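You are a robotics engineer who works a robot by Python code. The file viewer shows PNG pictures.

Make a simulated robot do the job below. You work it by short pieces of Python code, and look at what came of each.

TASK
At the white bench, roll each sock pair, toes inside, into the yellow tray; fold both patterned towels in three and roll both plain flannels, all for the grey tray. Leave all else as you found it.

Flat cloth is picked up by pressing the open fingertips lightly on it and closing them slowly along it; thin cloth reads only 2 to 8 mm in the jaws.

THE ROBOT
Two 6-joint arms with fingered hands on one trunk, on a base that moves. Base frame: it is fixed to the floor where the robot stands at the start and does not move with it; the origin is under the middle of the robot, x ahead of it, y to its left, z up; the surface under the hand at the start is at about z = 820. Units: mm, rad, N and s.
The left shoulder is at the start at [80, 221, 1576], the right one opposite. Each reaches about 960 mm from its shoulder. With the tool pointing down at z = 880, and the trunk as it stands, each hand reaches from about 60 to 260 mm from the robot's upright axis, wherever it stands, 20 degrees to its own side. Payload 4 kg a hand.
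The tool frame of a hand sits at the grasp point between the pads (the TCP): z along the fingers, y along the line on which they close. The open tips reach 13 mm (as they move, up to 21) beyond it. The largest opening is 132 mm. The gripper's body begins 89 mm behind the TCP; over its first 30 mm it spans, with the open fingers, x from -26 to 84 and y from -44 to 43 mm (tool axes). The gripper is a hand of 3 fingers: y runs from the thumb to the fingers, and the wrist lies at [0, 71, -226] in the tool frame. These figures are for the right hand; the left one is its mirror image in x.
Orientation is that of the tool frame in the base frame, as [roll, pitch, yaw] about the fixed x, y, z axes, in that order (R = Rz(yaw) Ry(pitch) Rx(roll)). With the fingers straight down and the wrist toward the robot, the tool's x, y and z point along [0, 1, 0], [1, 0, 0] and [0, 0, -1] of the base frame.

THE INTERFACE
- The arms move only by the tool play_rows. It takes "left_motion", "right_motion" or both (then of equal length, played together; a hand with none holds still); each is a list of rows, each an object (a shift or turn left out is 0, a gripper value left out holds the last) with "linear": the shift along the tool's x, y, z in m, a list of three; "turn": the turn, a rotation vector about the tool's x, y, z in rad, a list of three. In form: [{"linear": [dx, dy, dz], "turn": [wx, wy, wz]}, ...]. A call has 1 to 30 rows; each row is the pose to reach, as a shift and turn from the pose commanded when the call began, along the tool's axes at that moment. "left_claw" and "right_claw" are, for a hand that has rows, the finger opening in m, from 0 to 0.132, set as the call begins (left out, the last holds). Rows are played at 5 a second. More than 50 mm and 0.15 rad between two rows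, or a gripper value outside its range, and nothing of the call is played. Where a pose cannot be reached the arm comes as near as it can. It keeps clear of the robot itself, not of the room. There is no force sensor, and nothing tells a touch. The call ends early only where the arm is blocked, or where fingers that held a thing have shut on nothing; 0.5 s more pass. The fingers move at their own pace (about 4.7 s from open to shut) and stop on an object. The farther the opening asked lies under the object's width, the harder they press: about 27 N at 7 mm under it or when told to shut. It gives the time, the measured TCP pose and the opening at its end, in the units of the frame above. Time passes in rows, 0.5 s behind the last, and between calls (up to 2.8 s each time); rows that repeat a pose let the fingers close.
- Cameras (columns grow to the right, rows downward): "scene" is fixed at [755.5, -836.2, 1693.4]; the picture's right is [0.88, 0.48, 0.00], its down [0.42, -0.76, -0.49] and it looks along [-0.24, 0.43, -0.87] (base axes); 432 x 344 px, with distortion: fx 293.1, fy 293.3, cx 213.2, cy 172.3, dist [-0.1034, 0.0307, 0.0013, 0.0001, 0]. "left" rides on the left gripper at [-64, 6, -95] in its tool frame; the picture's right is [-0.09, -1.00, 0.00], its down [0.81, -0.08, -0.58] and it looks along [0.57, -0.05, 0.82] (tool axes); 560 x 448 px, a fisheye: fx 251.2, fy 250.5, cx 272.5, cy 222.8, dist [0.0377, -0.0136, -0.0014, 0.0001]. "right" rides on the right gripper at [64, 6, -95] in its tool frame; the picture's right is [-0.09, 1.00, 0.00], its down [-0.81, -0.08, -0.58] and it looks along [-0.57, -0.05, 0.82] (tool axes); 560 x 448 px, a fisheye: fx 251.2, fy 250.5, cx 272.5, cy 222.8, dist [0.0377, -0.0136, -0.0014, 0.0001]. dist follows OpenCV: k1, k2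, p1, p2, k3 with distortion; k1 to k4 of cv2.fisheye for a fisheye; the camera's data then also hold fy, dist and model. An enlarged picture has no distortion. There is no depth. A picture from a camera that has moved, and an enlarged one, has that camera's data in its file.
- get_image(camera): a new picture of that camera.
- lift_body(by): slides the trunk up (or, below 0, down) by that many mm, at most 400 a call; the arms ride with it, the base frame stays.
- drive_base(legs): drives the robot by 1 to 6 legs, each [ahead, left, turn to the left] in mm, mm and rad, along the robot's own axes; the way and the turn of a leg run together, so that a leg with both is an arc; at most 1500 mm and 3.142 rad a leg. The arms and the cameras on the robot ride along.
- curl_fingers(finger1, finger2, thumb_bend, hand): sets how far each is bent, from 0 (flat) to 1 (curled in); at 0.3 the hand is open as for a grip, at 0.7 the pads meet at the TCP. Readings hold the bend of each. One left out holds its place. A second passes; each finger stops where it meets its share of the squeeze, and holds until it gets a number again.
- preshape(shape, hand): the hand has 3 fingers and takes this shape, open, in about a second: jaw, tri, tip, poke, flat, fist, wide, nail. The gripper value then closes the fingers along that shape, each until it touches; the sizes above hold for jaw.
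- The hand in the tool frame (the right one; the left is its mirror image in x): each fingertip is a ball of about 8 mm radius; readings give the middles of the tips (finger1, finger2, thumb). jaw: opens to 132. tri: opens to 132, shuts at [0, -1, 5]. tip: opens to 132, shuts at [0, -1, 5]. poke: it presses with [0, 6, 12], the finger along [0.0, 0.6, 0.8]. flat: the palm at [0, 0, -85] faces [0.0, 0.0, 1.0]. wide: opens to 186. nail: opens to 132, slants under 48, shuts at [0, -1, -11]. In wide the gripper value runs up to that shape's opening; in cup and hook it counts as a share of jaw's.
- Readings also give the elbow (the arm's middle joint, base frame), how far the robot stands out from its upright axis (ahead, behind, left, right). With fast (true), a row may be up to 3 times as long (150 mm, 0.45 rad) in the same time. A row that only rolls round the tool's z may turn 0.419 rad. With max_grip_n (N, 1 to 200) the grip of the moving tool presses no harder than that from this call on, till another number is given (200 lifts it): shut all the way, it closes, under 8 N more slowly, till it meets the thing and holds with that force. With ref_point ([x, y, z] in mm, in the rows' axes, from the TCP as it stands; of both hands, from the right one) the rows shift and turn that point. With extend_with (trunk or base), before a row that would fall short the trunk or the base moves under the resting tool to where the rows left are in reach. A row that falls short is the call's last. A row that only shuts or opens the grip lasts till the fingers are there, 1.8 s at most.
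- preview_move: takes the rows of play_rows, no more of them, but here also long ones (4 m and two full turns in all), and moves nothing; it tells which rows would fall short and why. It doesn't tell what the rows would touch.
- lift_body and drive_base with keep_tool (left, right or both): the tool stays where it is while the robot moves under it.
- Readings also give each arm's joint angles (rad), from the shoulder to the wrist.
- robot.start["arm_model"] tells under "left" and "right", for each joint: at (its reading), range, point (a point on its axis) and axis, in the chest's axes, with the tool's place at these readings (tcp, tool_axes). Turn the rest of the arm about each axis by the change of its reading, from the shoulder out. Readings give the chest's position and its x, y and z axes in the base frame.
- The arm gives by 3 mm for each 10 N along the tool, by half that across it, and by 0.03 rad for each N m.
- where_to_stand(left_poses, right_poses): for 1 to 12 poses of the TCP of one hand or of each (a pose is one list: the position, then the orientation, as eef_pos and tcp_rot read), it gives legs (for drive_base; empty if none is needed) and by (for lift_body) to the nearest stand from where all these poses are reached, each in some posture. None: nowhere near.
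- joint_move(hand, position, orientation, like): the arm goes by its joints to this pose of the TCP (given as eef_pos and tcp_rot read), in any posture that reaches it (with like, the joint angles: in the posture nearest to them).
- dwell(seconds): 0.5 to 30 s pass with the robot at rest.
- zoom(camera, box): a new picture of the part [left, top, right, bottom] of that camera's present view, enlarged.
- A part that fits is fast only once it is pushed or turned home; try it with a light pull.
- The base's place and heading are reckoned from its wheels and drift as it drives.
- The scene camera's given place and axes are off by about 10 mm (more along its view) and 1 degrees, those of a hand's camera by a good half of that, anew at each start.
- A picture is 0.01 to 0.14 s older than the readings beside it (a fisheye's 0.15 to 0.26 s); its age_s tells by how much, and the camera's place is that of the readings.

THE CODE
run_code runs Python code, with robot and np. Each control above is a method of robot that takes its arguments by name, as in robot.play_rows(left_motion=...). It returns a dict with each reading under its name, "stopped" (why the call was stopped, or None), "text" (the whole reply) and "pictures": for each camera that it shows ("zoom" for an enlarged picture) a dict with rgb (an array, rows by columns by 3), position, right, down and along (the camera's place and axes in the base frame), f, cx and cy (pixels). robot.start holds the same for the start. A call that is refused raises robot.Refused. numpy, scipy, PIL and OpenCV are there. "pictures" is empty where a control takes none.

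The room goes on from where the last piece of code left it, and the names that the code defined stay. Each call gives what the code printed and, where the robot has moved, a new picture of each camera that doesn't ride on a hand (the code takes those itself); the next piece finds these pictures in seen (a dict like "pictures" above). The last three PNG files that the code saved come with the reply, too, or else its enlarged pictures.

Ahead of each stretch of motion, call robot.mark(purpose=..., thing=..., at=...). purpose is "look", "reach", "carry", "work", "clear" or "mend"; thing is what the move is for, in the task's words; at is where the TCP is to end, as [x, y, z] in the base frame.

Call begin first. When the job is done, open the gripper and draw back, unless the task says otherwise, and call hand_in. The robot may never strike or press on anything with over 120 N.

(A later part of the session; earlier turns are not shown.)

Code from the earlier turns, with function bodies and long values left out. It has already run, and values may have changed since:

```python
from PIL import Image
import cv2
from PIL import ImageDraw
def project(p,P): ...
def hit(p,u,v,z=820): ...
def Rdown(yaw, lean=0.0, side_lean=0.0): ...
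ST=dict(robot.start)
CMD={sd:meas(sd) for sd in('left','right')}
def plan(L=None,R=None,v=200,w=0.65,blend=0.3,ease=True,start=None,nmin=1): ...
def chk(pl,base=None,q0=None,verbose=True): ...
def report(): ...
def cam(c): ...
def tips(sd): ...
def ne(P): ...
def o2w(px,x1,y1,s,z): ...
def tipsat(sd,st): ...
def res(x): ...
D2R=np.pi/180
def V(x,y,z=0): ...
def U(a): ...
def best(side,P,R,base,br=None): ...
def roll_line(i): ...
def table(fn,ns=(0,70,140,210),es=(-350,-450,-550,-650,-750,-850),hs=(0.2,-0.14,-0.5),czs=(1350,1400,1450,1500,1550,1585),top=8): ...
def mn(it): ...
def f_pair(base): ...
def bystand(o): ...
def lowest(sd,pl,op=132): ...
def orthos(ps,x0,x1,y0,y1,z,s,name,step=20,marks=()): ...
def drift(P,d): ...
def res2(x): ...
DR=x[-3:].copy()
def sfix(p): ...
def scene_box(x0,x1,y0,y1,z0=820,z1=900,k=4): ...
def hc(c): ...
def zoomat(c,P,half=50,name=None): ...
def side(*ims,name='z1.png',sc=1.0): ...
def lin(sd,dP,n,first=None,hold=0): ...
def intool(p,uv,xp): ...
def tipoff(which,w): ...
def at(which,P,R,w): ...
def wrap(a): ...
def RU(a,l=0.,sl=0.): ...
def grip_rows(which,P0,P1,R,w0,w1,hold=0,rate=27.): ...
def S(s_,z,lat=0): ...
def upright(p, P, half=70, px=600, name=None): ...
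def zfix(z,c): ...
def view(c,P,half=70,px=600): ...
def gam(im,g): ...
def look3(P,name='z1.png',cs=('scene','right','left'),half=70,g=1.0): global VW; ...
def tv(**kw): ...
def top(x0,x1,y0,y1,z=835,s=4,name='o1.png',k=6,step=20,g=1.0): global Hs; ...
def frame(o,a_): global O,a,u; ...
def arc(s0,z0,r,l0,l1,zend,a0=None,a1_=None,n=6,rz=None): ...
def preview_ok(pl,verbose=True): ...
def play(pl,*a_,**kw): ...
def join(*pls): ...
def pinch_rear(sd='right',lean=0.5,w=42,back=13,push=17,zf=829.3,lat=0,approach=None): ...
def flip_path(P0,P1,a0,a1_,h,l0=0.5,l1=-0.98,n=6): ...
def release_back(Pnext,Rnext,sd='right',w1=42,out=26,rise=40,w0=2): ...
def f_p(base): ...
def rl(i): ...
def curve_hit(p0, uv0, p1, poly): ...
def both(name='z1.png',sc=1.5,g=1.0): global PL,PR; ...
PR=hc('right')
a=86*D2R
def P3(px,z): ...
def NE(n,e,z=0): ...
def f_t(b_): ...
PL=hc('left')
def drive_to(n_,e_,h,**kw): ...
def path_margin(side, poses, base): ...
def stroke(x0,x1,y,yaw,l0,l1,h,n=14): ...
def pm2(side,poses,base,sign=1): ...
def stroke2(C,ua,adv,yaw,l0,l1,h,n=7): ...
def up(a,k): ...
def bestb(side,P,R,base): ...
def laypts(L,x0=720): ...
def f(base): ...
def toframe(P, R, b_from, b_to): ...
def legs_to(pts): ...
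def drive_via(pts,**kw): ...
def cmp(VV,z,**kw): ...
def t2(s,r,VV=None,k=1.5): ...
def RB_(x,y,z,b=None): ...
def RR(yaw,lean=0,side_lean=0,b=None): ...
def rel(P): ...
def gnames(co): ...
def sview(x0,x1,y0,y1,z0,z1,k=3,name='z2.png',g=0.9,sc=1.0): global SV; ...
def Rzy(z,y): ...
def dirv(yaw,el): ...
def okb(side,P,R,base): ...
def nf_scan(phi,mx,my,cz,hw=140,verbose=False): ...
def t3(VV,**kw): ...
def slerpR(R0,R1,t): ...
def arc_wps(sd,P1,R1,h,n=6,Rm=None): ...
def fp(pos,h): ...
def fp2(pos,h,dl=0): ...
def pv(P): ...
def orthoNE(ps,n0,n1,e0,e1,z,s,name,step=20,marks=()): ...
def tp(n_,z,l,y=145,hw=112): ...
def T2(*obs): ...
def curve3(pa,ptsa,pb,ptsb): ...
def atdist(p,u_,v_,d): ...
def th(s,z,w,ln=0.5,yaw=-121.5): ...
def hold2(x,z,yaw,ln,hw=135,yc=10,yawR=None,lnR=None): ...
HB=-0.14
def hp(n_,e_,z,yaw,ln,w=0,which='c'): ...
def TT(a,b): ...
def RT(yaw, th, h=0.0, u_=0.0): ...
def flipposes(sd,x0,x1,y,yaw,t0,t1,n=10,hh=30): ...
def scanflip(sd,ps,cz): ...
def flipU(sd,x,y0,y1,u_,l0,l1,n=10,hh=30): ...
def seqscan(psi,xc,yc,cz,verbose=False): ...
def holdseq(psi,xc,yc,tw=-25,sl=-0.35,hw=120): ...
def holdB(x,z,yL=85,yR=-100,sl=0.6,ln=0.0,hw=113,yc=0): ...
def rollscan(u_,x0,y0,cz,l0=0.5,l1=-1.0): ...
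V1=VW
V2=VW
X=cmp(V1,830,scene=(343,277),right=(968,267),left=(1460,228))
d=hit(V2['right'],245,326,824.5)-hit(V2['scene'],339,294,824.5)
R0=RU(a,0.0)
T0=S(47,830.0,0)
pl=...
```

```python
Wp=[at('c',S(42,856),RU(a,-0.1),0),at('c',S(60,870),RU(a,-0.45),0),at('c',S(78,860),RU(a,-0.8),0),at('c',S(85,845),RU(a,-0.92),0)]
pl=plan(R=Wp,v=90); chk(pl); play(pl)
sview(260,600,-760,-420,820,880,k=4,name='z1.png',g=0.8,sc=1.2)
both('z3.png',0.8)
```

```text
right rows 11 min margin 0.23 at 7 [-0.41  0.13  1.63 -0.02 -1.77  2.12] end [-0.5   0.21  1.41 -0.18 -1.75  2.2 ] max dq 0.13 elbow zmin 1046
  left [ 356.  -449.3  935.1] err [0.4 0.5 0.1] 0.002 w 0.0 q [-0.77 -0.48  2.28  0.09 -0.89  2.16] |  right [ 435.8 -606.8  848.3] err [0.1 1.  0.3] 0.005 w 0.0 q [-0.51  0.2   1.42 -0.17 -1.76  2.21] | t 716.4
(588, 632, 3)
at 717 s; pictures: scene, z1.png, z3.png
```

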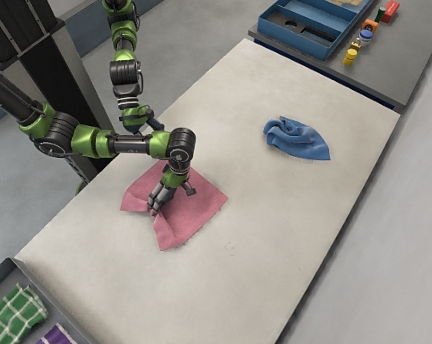

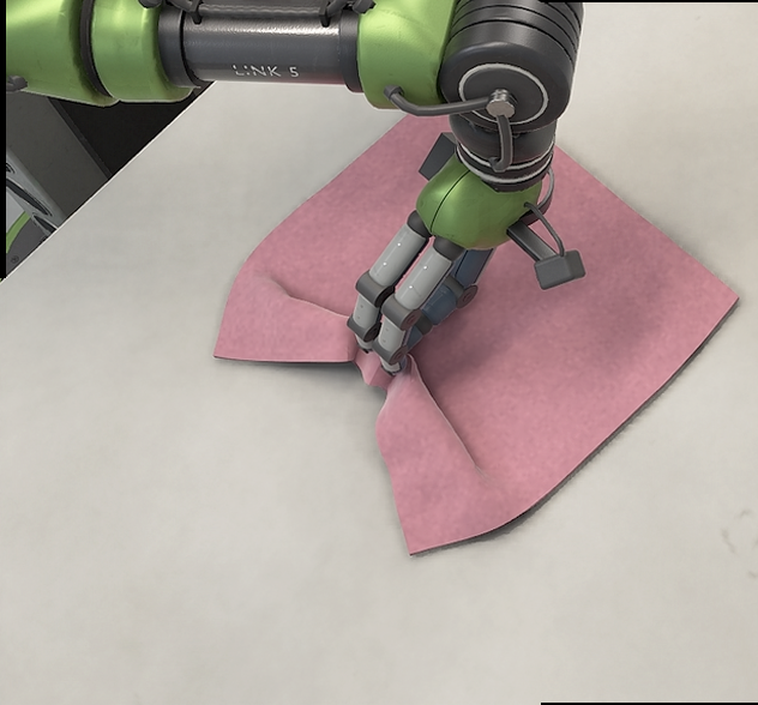

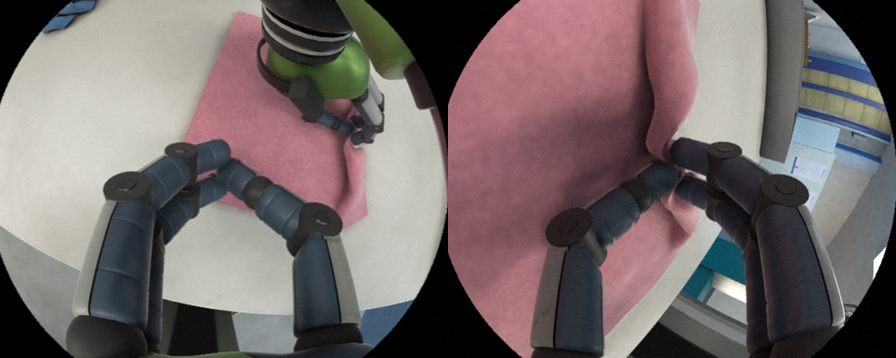

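```python
def flipT(sd,x0,x1,y,yaw,l0,l1,n=12,hh=30,yaw1=None):
    out=[]; s_=1 if sd=='left' else -1; yaw1=yaw1 or yaw
    for t in np.linspace(0,1,n+1):
        k=(1-np.cos(np.pi*t))/2; P=V(x0+(x1-x0)*k,s_*y,836+14*k+hh*np.sin(np.pi*t))
        out.append(at('c',P,Rdown(s_*(yaw+(yaw1-yaw)*t)*D2R,l0+(l1-l0)*t),0))
    return out
for cz in (1422,1380):
  for y_ in (85,110):
    for yaw,yaw1 in ((145,145),(155,155),(155,140),(160,160)):
        print(cz,y_,yaw,yaw1,' '.join('%d:%5.2f/%.1f'%(x0,*min(scanflip('left',flipT('left',x0,x0-75,y_,yaw,-0.45,1.0,yaw1=yaw1),cz),scanflip('right',flipT('right',x0,x0-75,y_,yaw,-0.45,1.0,yaw1=yaw1),cz))) for x0 in (420,470,520,570,610,640)))
```

```text
1422 85 145 145 420: 0.07/0.5 470: 0.11/0.5 520: 0.15/0.4 570: 0.18/0.4 610: 0.21/0.4 640: 0.24/0.4
1422 85 155 155 420:-0.92/1.3 470:-0.82/1.3 520:-0.01/1.1 570: 0.02/0.8 610: 0.04/0.7 640: 0.06/0.7
1422 85 155 140 420:-0.09/0.5 470:-0.05/0.4 520:-0.01/0.4 570: 0.02/0.4 610: 0.04/0.4 640: 0.06/0.3
1422 85 160 160 420:-0.12/0.8 470:-2.98/1.6 520:-0.43/0.4 570:-0.13/1.3 610:-0.04/1.3 640:-0.03/1.2
1422 110 145 145 420: 0.12/0.4 470: 0.16/0.4 520: 0.20/0.3 570: 0.23/0.3 610: 0.25/0.3 640: 0.28/0.3
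1422 110 155 155 420:-0.03/1.2 470: 0.00/0.9 520: 0.03/0.7 570: 0.06/0.6 610: 0.08/0.6 640: 0.10/0.6
1422 110 155 140 420:-0.03/0.4 470: 0.00/0.4 520: 0.03/0.3 570: 0.06/0.3 610: 0.08/0.3 640: 0.10/0.3
1422 110 160 160 420:-2.95/1.3 470:-0.65/1.1 520:-0.05/1.4 570:-0.02/0.9 610:-0.00/0.9 640: 0.01/0.9
1380 85 145 145 420: 0.06/0.6 470: 0.10/0.5 520: 0.14/0.4 570: 0.17/0.4 610: 0.20/0.4 640: 0.22/0.4
1380 85 155 155 420:-0.48/1.3 470:-0.09/1.3 520:-0.02/1.1 570: 0.01/0.9 610: 0.04/0.8 640: 0.05/0.7
1380 85 155 140 420:-0.09/0.5 470:-0.05/0.4 520:-0.02/0.4 570: 0.01/0.3 610: 0.04/0.3 640: 0.05/0.3
1380 85 160 160 420:-0.12/0.8 470:-2.98/1.2 520:-0.27/0.2 570:-0.80/1.3 610:-0.05/1.6 640:-0.03/1.3
1380 110 145 145 420: 0.12/0.4 470: 0.15/0.4 520: 0.19/0.3 570: 0.22/0.3 610: 0.24/0.3 640: 0.26/0.3
1380 110 155 155 420:-0.04/1.3 470:-0.00/0.8 520: 0.03/0.7 570: 0.06/0.6 610: 0.08/0.6 640: 0.09/0.6
1380 110 155 140 420:-0.04/0.4 470:-0.00/0.3 520: 0.03/0.3 570: 0.06/0.3 610: 0.08/0.3 640: 0.09/0.3
1380 110 160 160 420:-2.88/1.6 470:-0.22/1.6 520:-0.05/1.4 570:-0.02/1.2 610:-0.01/1.0 640: 0.01/0.9
at 717 s; pictures: none, as the robot has not moved
```

```python
robot.mark(purpose='mend',thing='pink flannel',at=[float(x) for x in S(24,838,0)])
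Wp=[at('c',S(62,858),RU(a,-0.55),0),at('c',S(38,848),RU(a,-0.15),0),at('c',S(24,836),RU(a,0.0),0)]
pl=plan(R=Wp,v=100); chk(pl); play(pl,quiet=True)
Rr=RU(a,0.0)
pl0={'right':[at('c',S(24,z),Rr,0) for z in (837,840,846,856)],'left':[CMD['left']]*4}
pl1=plan(L=[(RB_(440,60,925),RR(115,0,0.35)),(RB_(560,105,905),RR(145,-0.05,0))],R=[(RB_(480,-165,895),RR(-115,0,0)),(RB_(560,-105,905),RR(-145,-0.05,0))],v=160,start={sd:pl0[sd][-1] for sd in pl0})
pl=join(pl0,pl1); chk(pl); play(pl,lc=26,rc=26)
sview(260,640,-760,-380,820,880,k=4,name='z1.png',g=0.8,sc=1.2)
both('z3.png',0.8)
orthoNE([SV,PL,PR],330,700,-690,-310,824,1.6,'z2.png')
```

```text
right rows 10 min margin 0.26 at 0 [-0.49  0.2   1.44 -0.16 -1.75  2.19] end [ 0.14 -0.05  1.79  0.7  -1.69  1.69] max dq 0.13 elbow zmin 1046
right rows 15 min margin 0.27 at 3 [ 0.13 -0.04  1.84  0.71 -1.73  1.73] end [-0.18  0.18  1.72  0.26 -1.31  2.72] max dq 0.13 elbow zmin 1046
left rows 15 min margin 0.27 at 14 [-0.19  0.18  1.72  0.26 -1.3   2.73] end [-0.19  0.18  1.72  0.26 -1.3   2.73] max dq 0.09 elbow zmin 1045
  left [ 550.8 -376.4  904.3] err [ 0.3  0.3 -0.7] 0.006 w 25.2 q [-0.19  0.17  1.73  0.27 -1.31  2.72] |  right [ 537.8 -586.1  904.4] err [ 0.3  0.2 -0.6] 0.005 w 26.2 q [-0.18  0.17  1.74  0.26 -1.31  2.73] | t 723.1
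(651, 703, 3)
at 723 s; pictures: scene, z1.png, z3.png, z2.png
```

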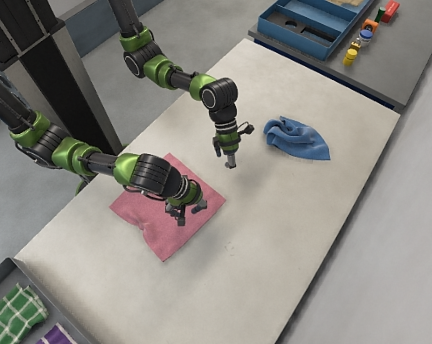

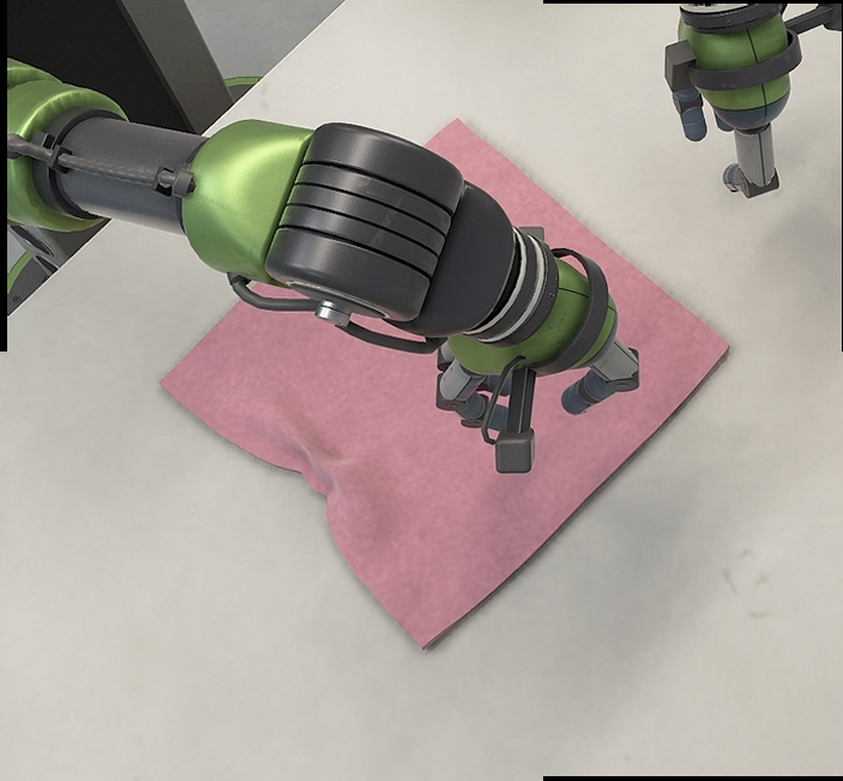

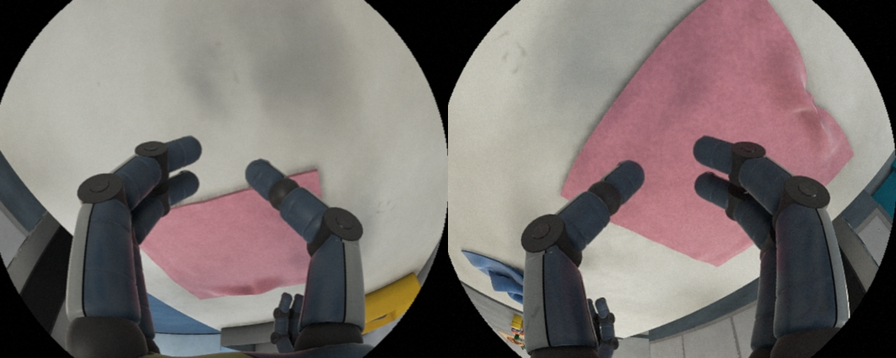

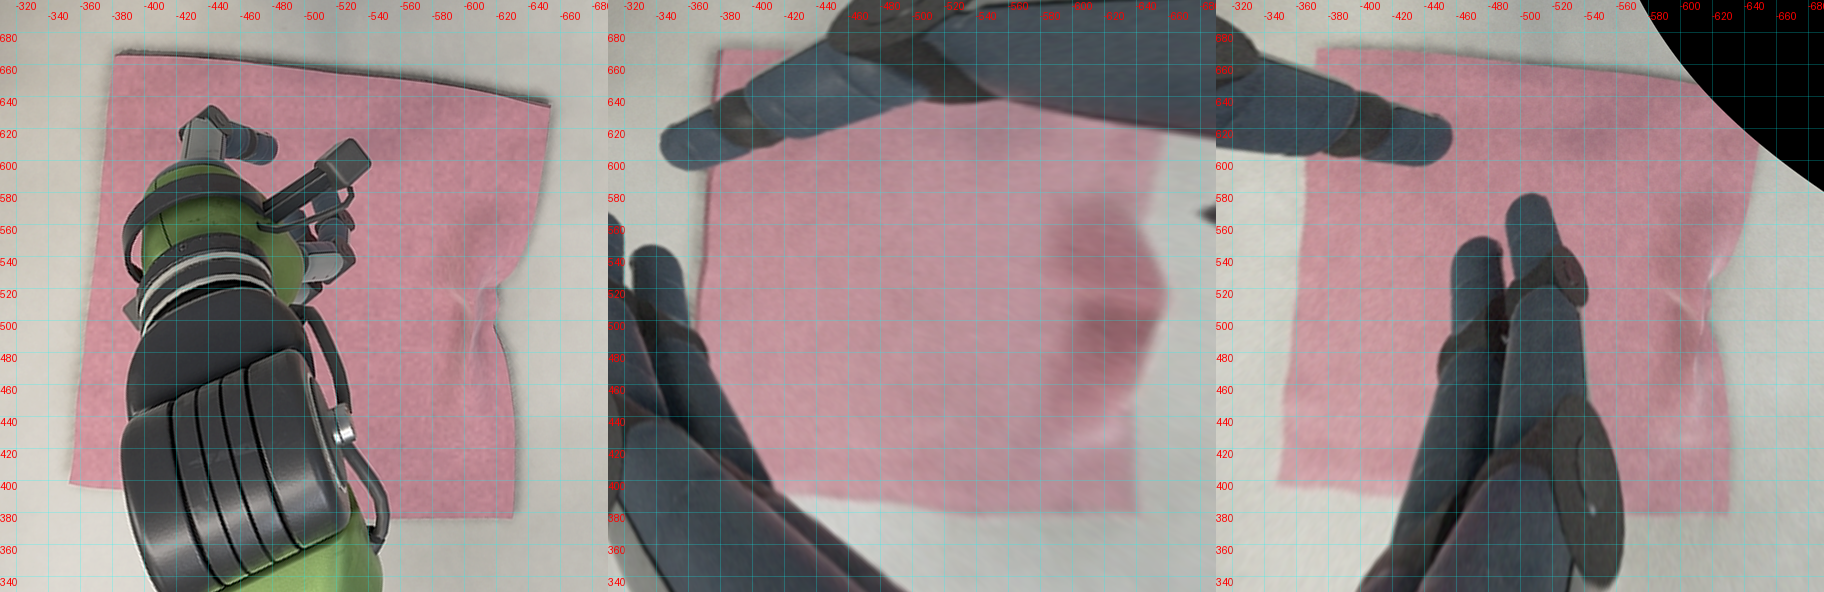

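```python
robot.mark(purpose='reach',thing='pink flannel',at=[float(x) for x in NE(640,-410,835)])
drive_via([(45,-458,-0.236)])
def orthoR(ps,x0,x1,y0,y1,z,s,name,step=20,marks=()):
    ims=[]; bx,by,h_=ST['robot x, y, heading']
    xx,yy=np.meshgrid(np.linspace(x1,x0,int((x1-x0)*s)),np.linspace(y1,y0,int((y1-y0)*s)),indexing='ij')
    Pw=np.stack([bx+xx*np.cos(h_)-yy*np.sin(h_),by+xx*np.sin(h_)+yy*np.cos(h_),np.full_like(xx,z)],-1)
    for p in ps:
        uv=project(p,Pw.reshape(-1,3)).reshape(*xx.shape,2).astype(np.float32)
        I=Image.fromarray(cv2.remap(gam(p['rgb'],0.8),uv[...,0],uv[...,1],cv2.INTER_CUBIC)); D=ImageDraw.Draw(I,'RGBA')
        for n_ in range(int(np.ceil(x0/step)*step),int(x1),step): D.line([0,(x1-n_)*s,I.width,(x1-n_)*s],fill=(0,255,255,60)); D.text((0,(x1-n_)*s),str(n_),fill=(255,0,0))
        for k,e_ in enumerate(range(int(np.ceil(y0/step)*step),int(y1),step)): D.line([(y1-e_)*s,0,(y1-e_)*s,I.height],fill=(0,255,255,60)); D.text(((y1-e_)*s,10*(k%2)),str(e_),fill=(255,0,0))
        ims.append(I)
    Oo=Image.new('RGB',(sum(i.width for i in ims),ims[0].height)); x=0
    for i in ims: Oo.paste(i,(x,0)); x+=i.width
    Oo.save(name)
def lookroll(x0=320,x1=650,z=826):
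    C=np.array([RB_(x_,y_,820) for x_ in (x0,x1) for y_ in (-170,170)])
    sview(C[:,0].min(),C[:,0].max(),C[:,1].min(),C[:,1].max(),820,870,k=4,name='z1.png',g=0.8,sc=1.3)
    both('z3.png',0.8); orthoR([SV,PL,PR],x0,x1,-170,170,z,1.75,'z2.png')
lookroll(z=824)
```

```text
drive None [-24.3, -461.6, -0.237] [  40. -461.] 724.7
(695, 743, 3)
at 725 s; pictures: scene, z1.png, z3.png, z2.png
```

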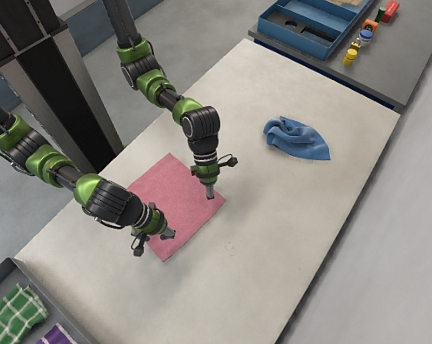

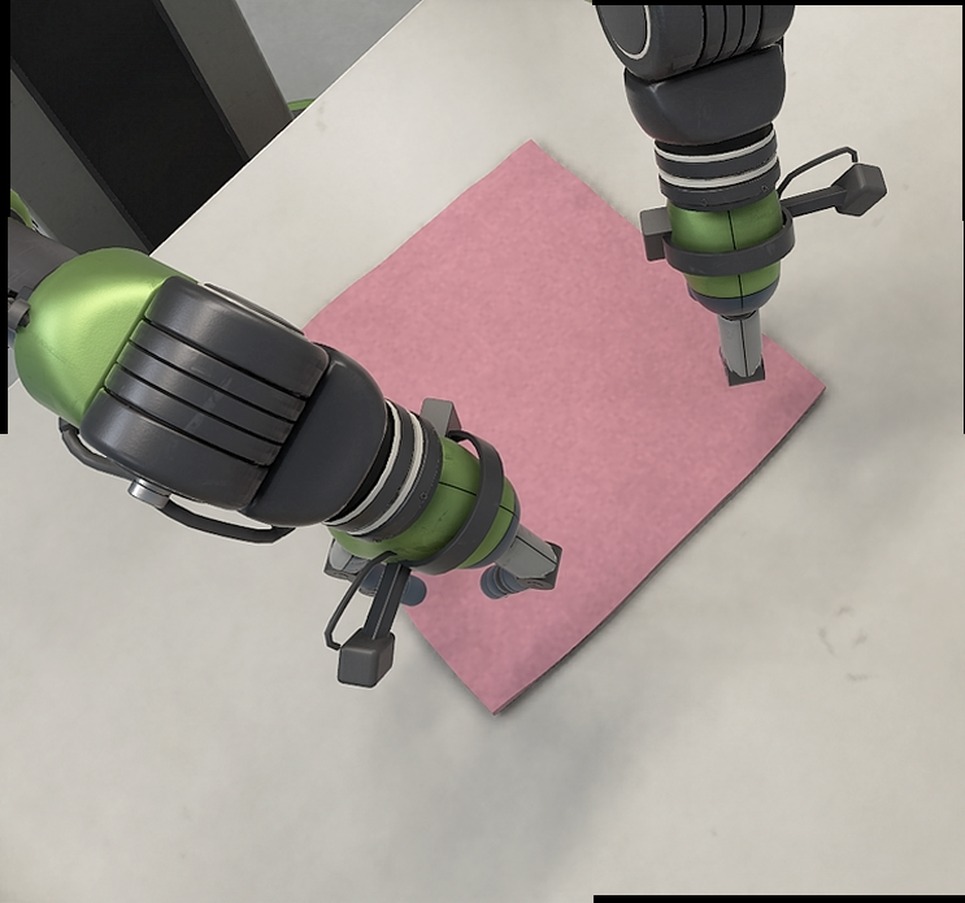

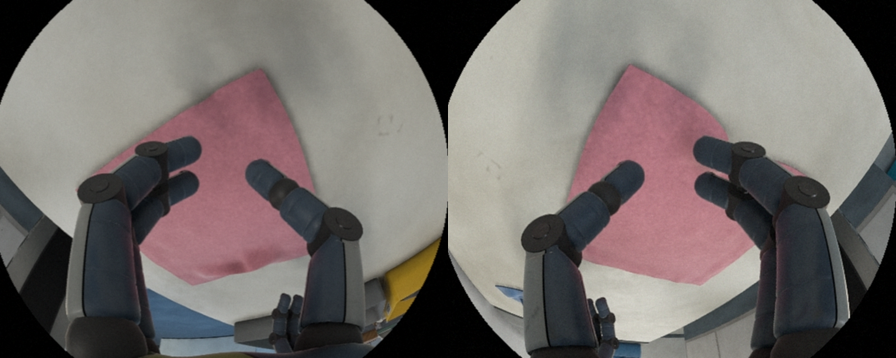

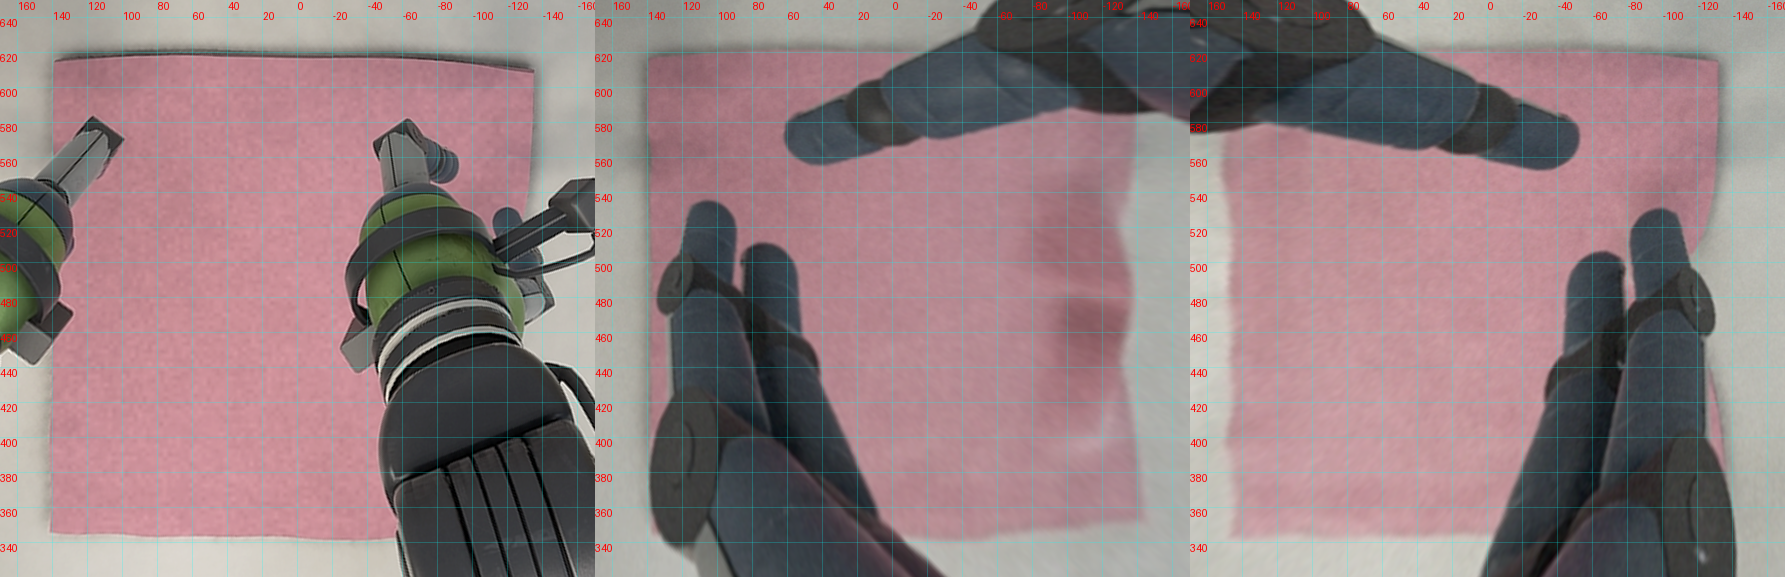

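```python
YW=145
def HP(sd,x,y,z,ln,w=0,which='c',yaw=None):
    s_=1 if sd=='left' else -1
    return at(which,RB_(x,y,z),RR(s_*(yaw or YW),ln),w)
def two(f): return dict(L=f('left',1),R=f('right',-1))
def grip2(which,xs,y_,yc,z0,ln,w0,dx=0,dz=0,hold=1,w1=0):
    pl={}
    for sd,s_ in (('left',1),('right',-1)):
        R_=RR(s_*YW,ln); P0=RB_(xs[sd],yc+s_*y_,z0); P1=RB_(xs[sd]+dx,yc+s_*y_,z0+dz)
        pl[sd]=grip_rows(which,P0,P1,R_,w0,w1,hold=hold)
    return pl
xs={'left':592.5,'right':590.5}; yc=4
pl=plan(**two(lambda sd,s_:[HP(sd,xs[sd],yc+s_*105,z,-0.05,29,'f') for z in (858,830.6)]),v=90); chk(pl); play(pl,lc=29,rc=29)
robot.mark(purpose='work',thing='pink flannel',at=[float(x) for x in RB_(528,104,845)])
play(grip2('f',xs,105,yc,830.6,-0.05,29),lc=0,rc=0)
both('z3.png',0.8)
zr=zfix(zoomat('right',RB_(600,-98,830),70),'right'); zl=zfix(zoomat('left',RB_(600,104,830),70),'left')
side(up(gam(zl['rgb'],0.7),1.2),up(gam(zr['rgb'],0.7),1.2),name='z2.png')
sview(480,640,-760,-420,820,870,k=5,name='z1.png',g=0.8,sc=1.2)
```

```text
left rows 8 min margin 0.28 at 0 [-0.19  0.18  1.71  0.26 -1.3   2.72] end [-0.2   0.28  1.37  0.28 -1.07  2.66] max dq 0.08 elbow zmin 1060
right rows 8 min margin 0.28 at 0 [-0.19  0.18  1.71  0.27 -1.3   2.72] end [-0.2   0.28  1.38  0.28 -1.07  2.67] max dq 0.07 elbow zmin 1060
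  left [ 592.7 -511.1  836.5] err [0.4 0.7 2. ] 0.002 w 28.8 q [-0.2   0.28  1.38  0.28 -1.07  2.66] |  right [ 547.5 -689.4  836.2] err [0.4 0.7 1.7] 0.005 w 28.3 q [-0.2   0.27  1.4   0.27 -1.07  2.68] | t 726.9
  left [ 583.4 -500.   837.6] err [ 0.6 -0.4  2.4] 0.005 w 0.0 q [-0.18  0.24  1.44  0.29 -1.09  2.66] |  right [ 535.1 -693.3  836.9] err [1.  0.9 1.7] 0.003 w 0.0 q [-0.19  0.24  1.44  0.28 -1.09  2.66] | t 728.9
(625, 532, 3)
at 729 s; pictures: scene, z3.png, z2.png, z1.png
```

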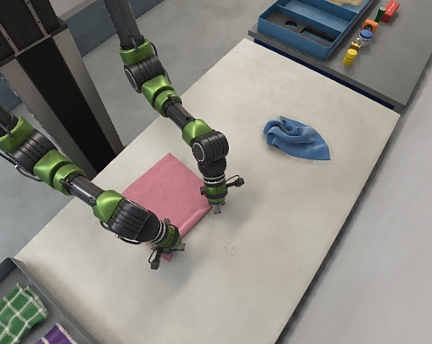

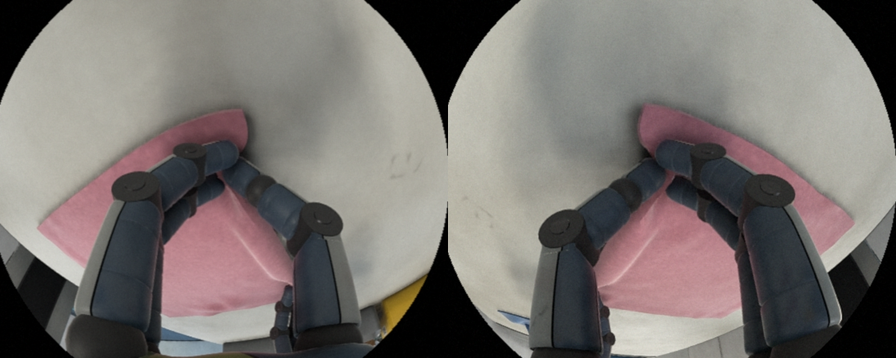

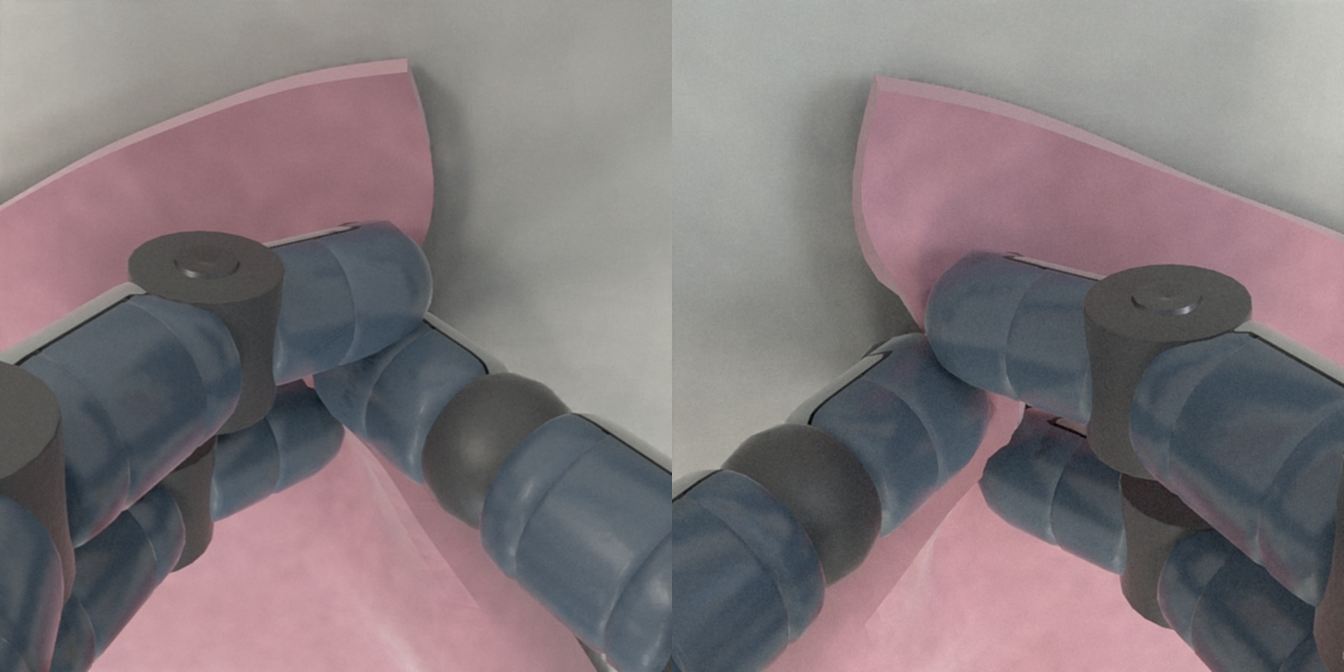

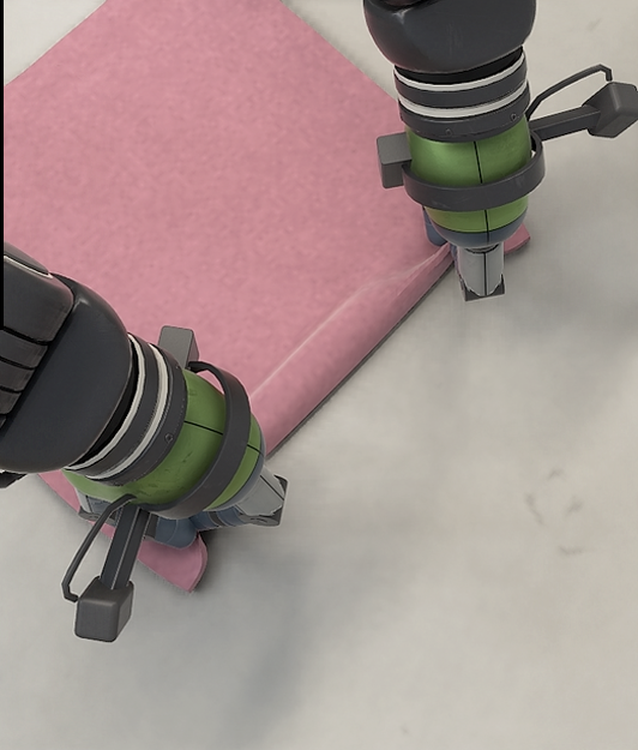

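```python
report()
```

```text
  left [ 583.4 -500.   837.6] err [ 0.6 -0.4  2.4] 0.005 w 0.0 q [-0.18  0.24  1.44  0.29 -1.09  2.66] |  right [ 535.1 -693.3  836.9] err [1.  0.9 1.7] 0.003 w 0.0 q [-0.19  0.24  1.44  0.28 -1.09  2.66] | t 728.9
at 729 s; pictures: none, as the robot has not moved
```

```python
lookroll()
for sd in ('left','right'): print(sd, np.round([rel(t) for t in tips(sd)],1))
```

```text
(695, 743, 3)
left [[605.9 114.7 833.5]
 [588.6  99.  831.5]
 [605.  101.7 832.7]]
right [[ 603.6 -105.8  831.7]
 [ 587.1  -87.2  832.1]
 [ 607.   -88.   831.5]]
at 729 s; pictures: z1.png, z3.png, z2.png
```

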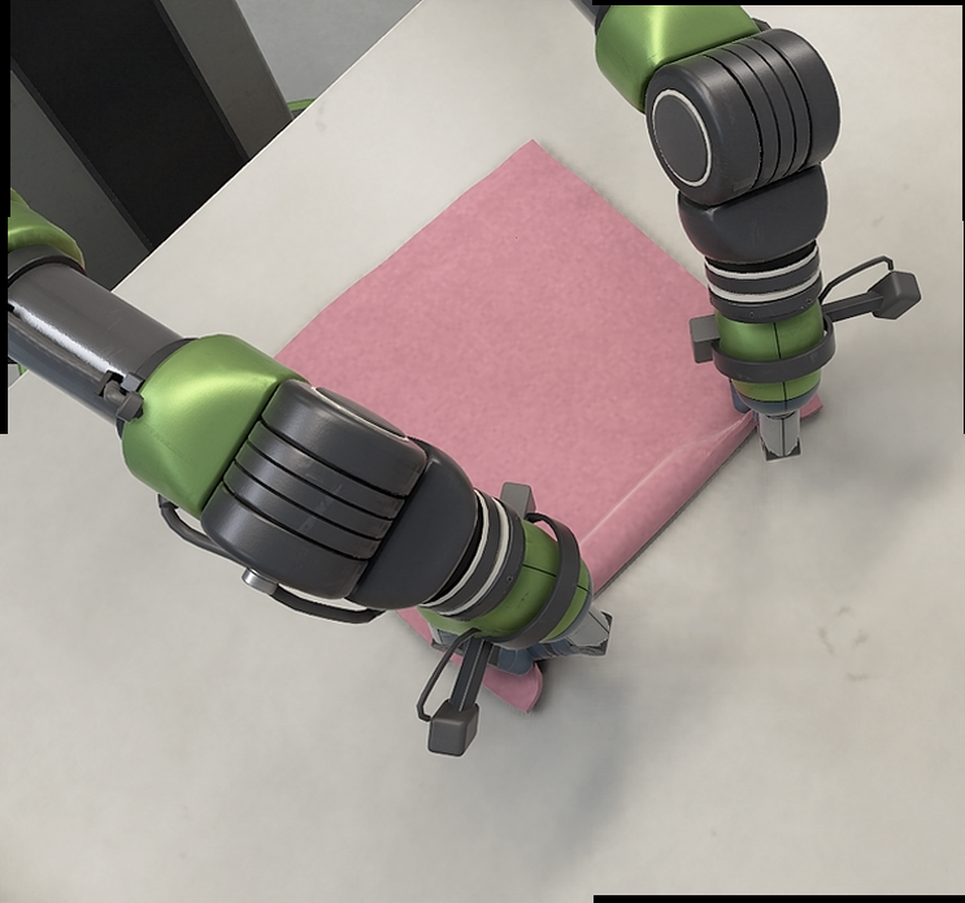

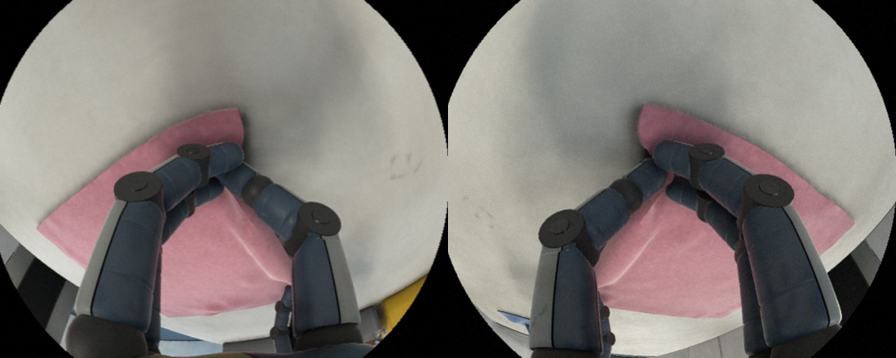

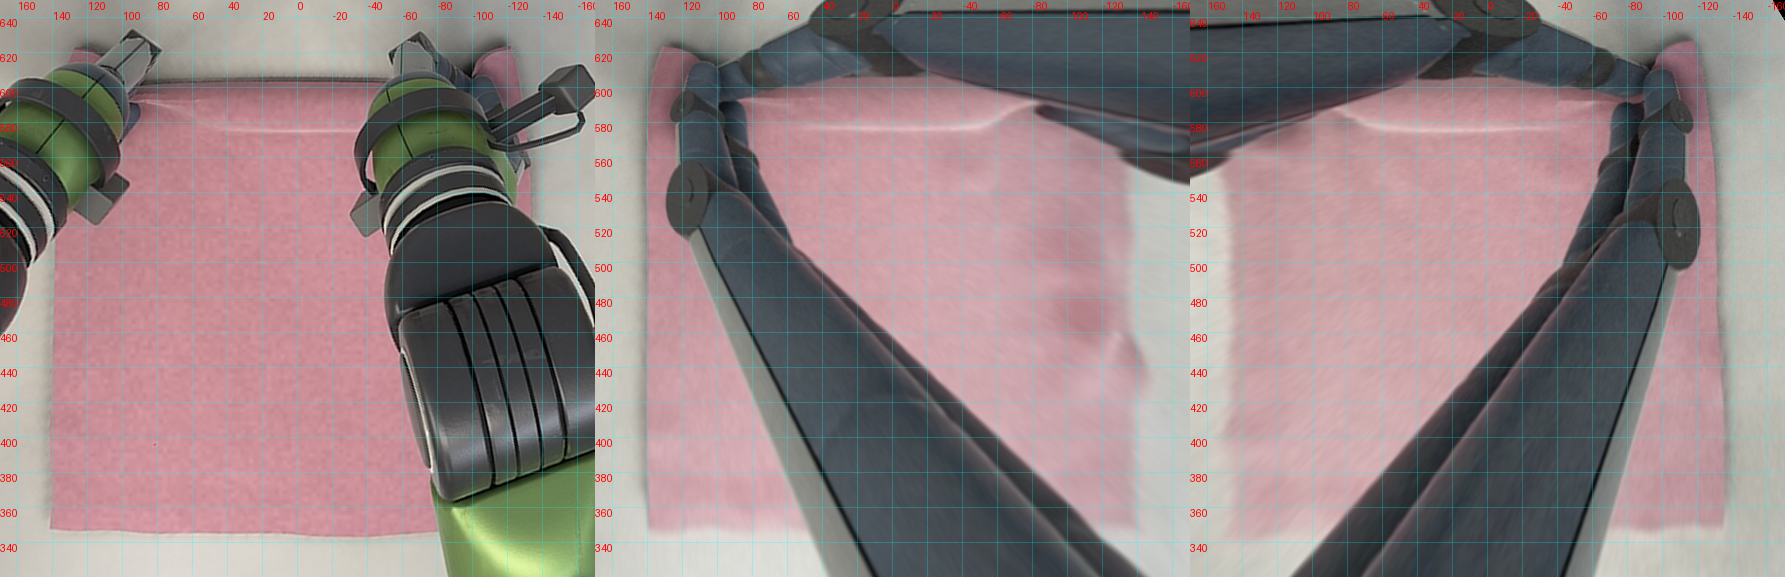

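```python
print([np.round(rel(CMD[sd][0]),1) for sd in ('left','right')])
robot.mark(purpose='work',thing='pink flannel',at=list(map(float,RB_(585,4,862))))
pl=plan(**two(lambda sd,s_:[HP(sd,597,4+s_*101,843,0.03),HP(sd,585,4+s_*102,861,0.2)]),v=60,w=0.5)
chk(pl); play(pl)
lookroll(z=835)
```

```text
[array([599. , 105.5, 835.2]), array([597.4, -95.1, 835.2])]
left rows 6 min margin 0.35 at 0 [-0.18  0.24  1.44  0.29 -1.08  2.65] end [-0.13  0.07  1.67  0.46 -0.96  2.55] max dq 0.07 elbow zmin 1051
right rows 6 min margin 0.35 at 0 [-0.18  0.24  1.44  0.29 -1.08  2.65] end [-0.13  0.07  1.67  0.46 -0.96  2.55] max dq 0.07 elbow zmin 1051
  left [ 568.8 -495.9  866.2] err [ 0.2 -0.8  0.3] 0.002 w 0.0 q [-0.13  0.07  1.68  0.46 -0.96  2.55] |  right [ 520.9 -692.6  866.3] err [0.5 1.9 0.4] 0.003 w 0.0 q [-0.13  0.06  1.69  0.44 -0.96  2.57] | t 730.9
(695, 743, 3)
at 731 s; pictures: scene, z1.png, z3.png, z2.png
```

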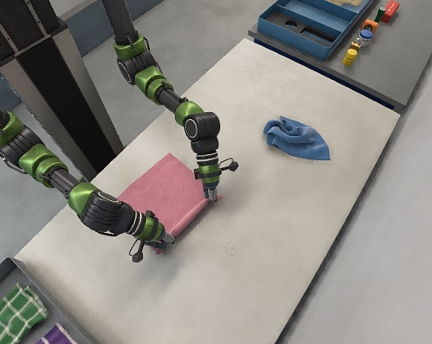

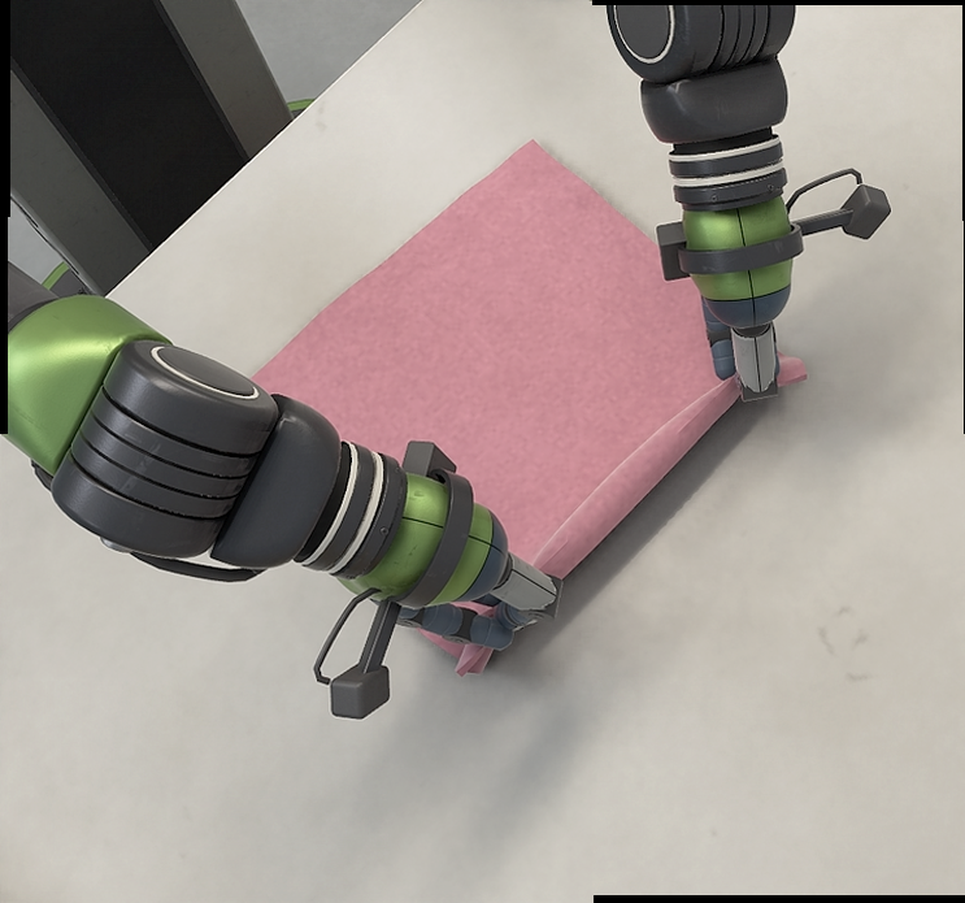

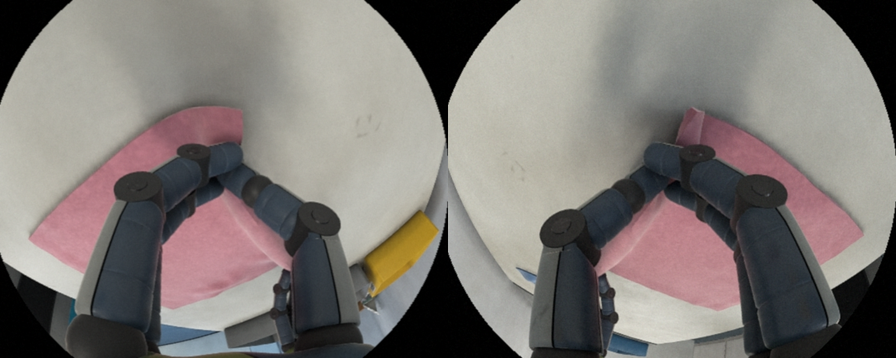

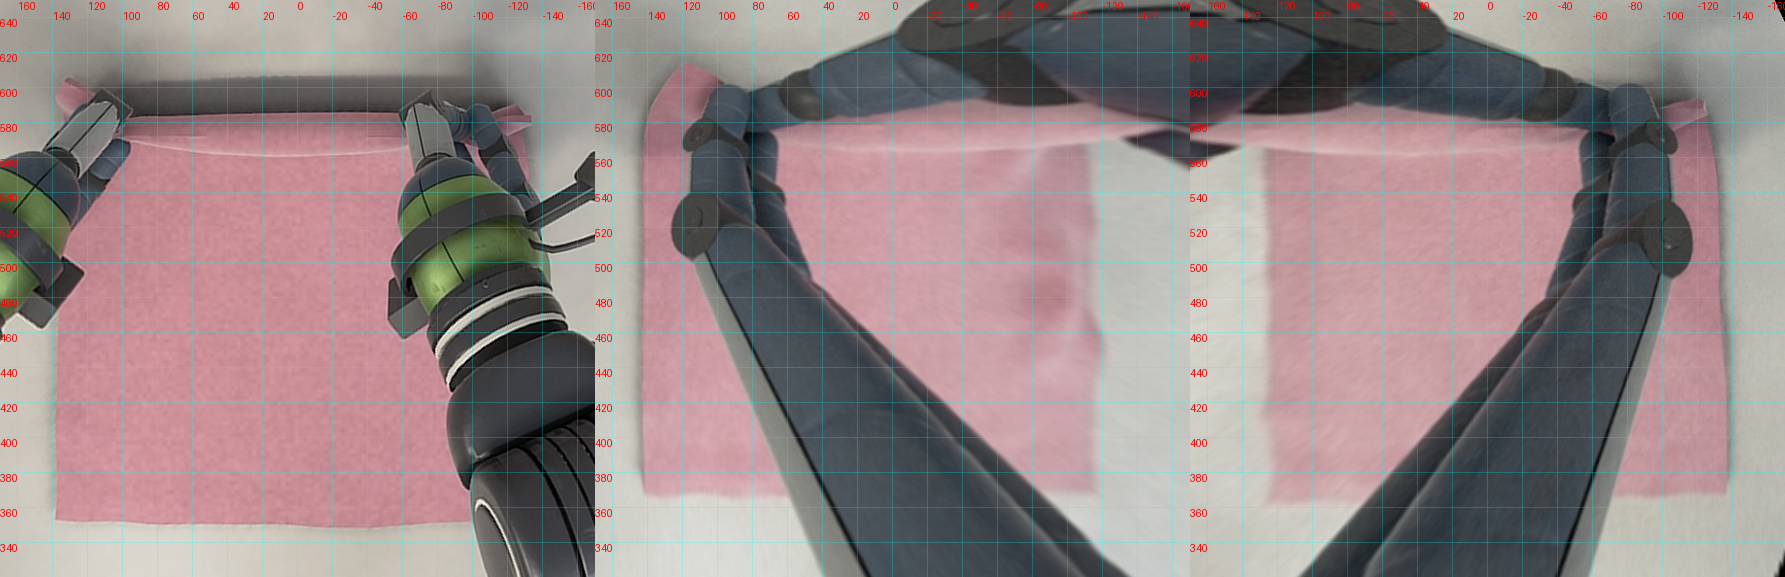

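```python
look3(RB_(585,-110,850),'z1.png',half=50,g=0.8)
look3(RB_(585,110,850),'z2.png',half=50,g=0.8)
look3(RB_(585,0,850),'z3.png',half=90,g=0.8)
```

```text
at 731 s; pictures: z1.png, z2.png, z3.png
```

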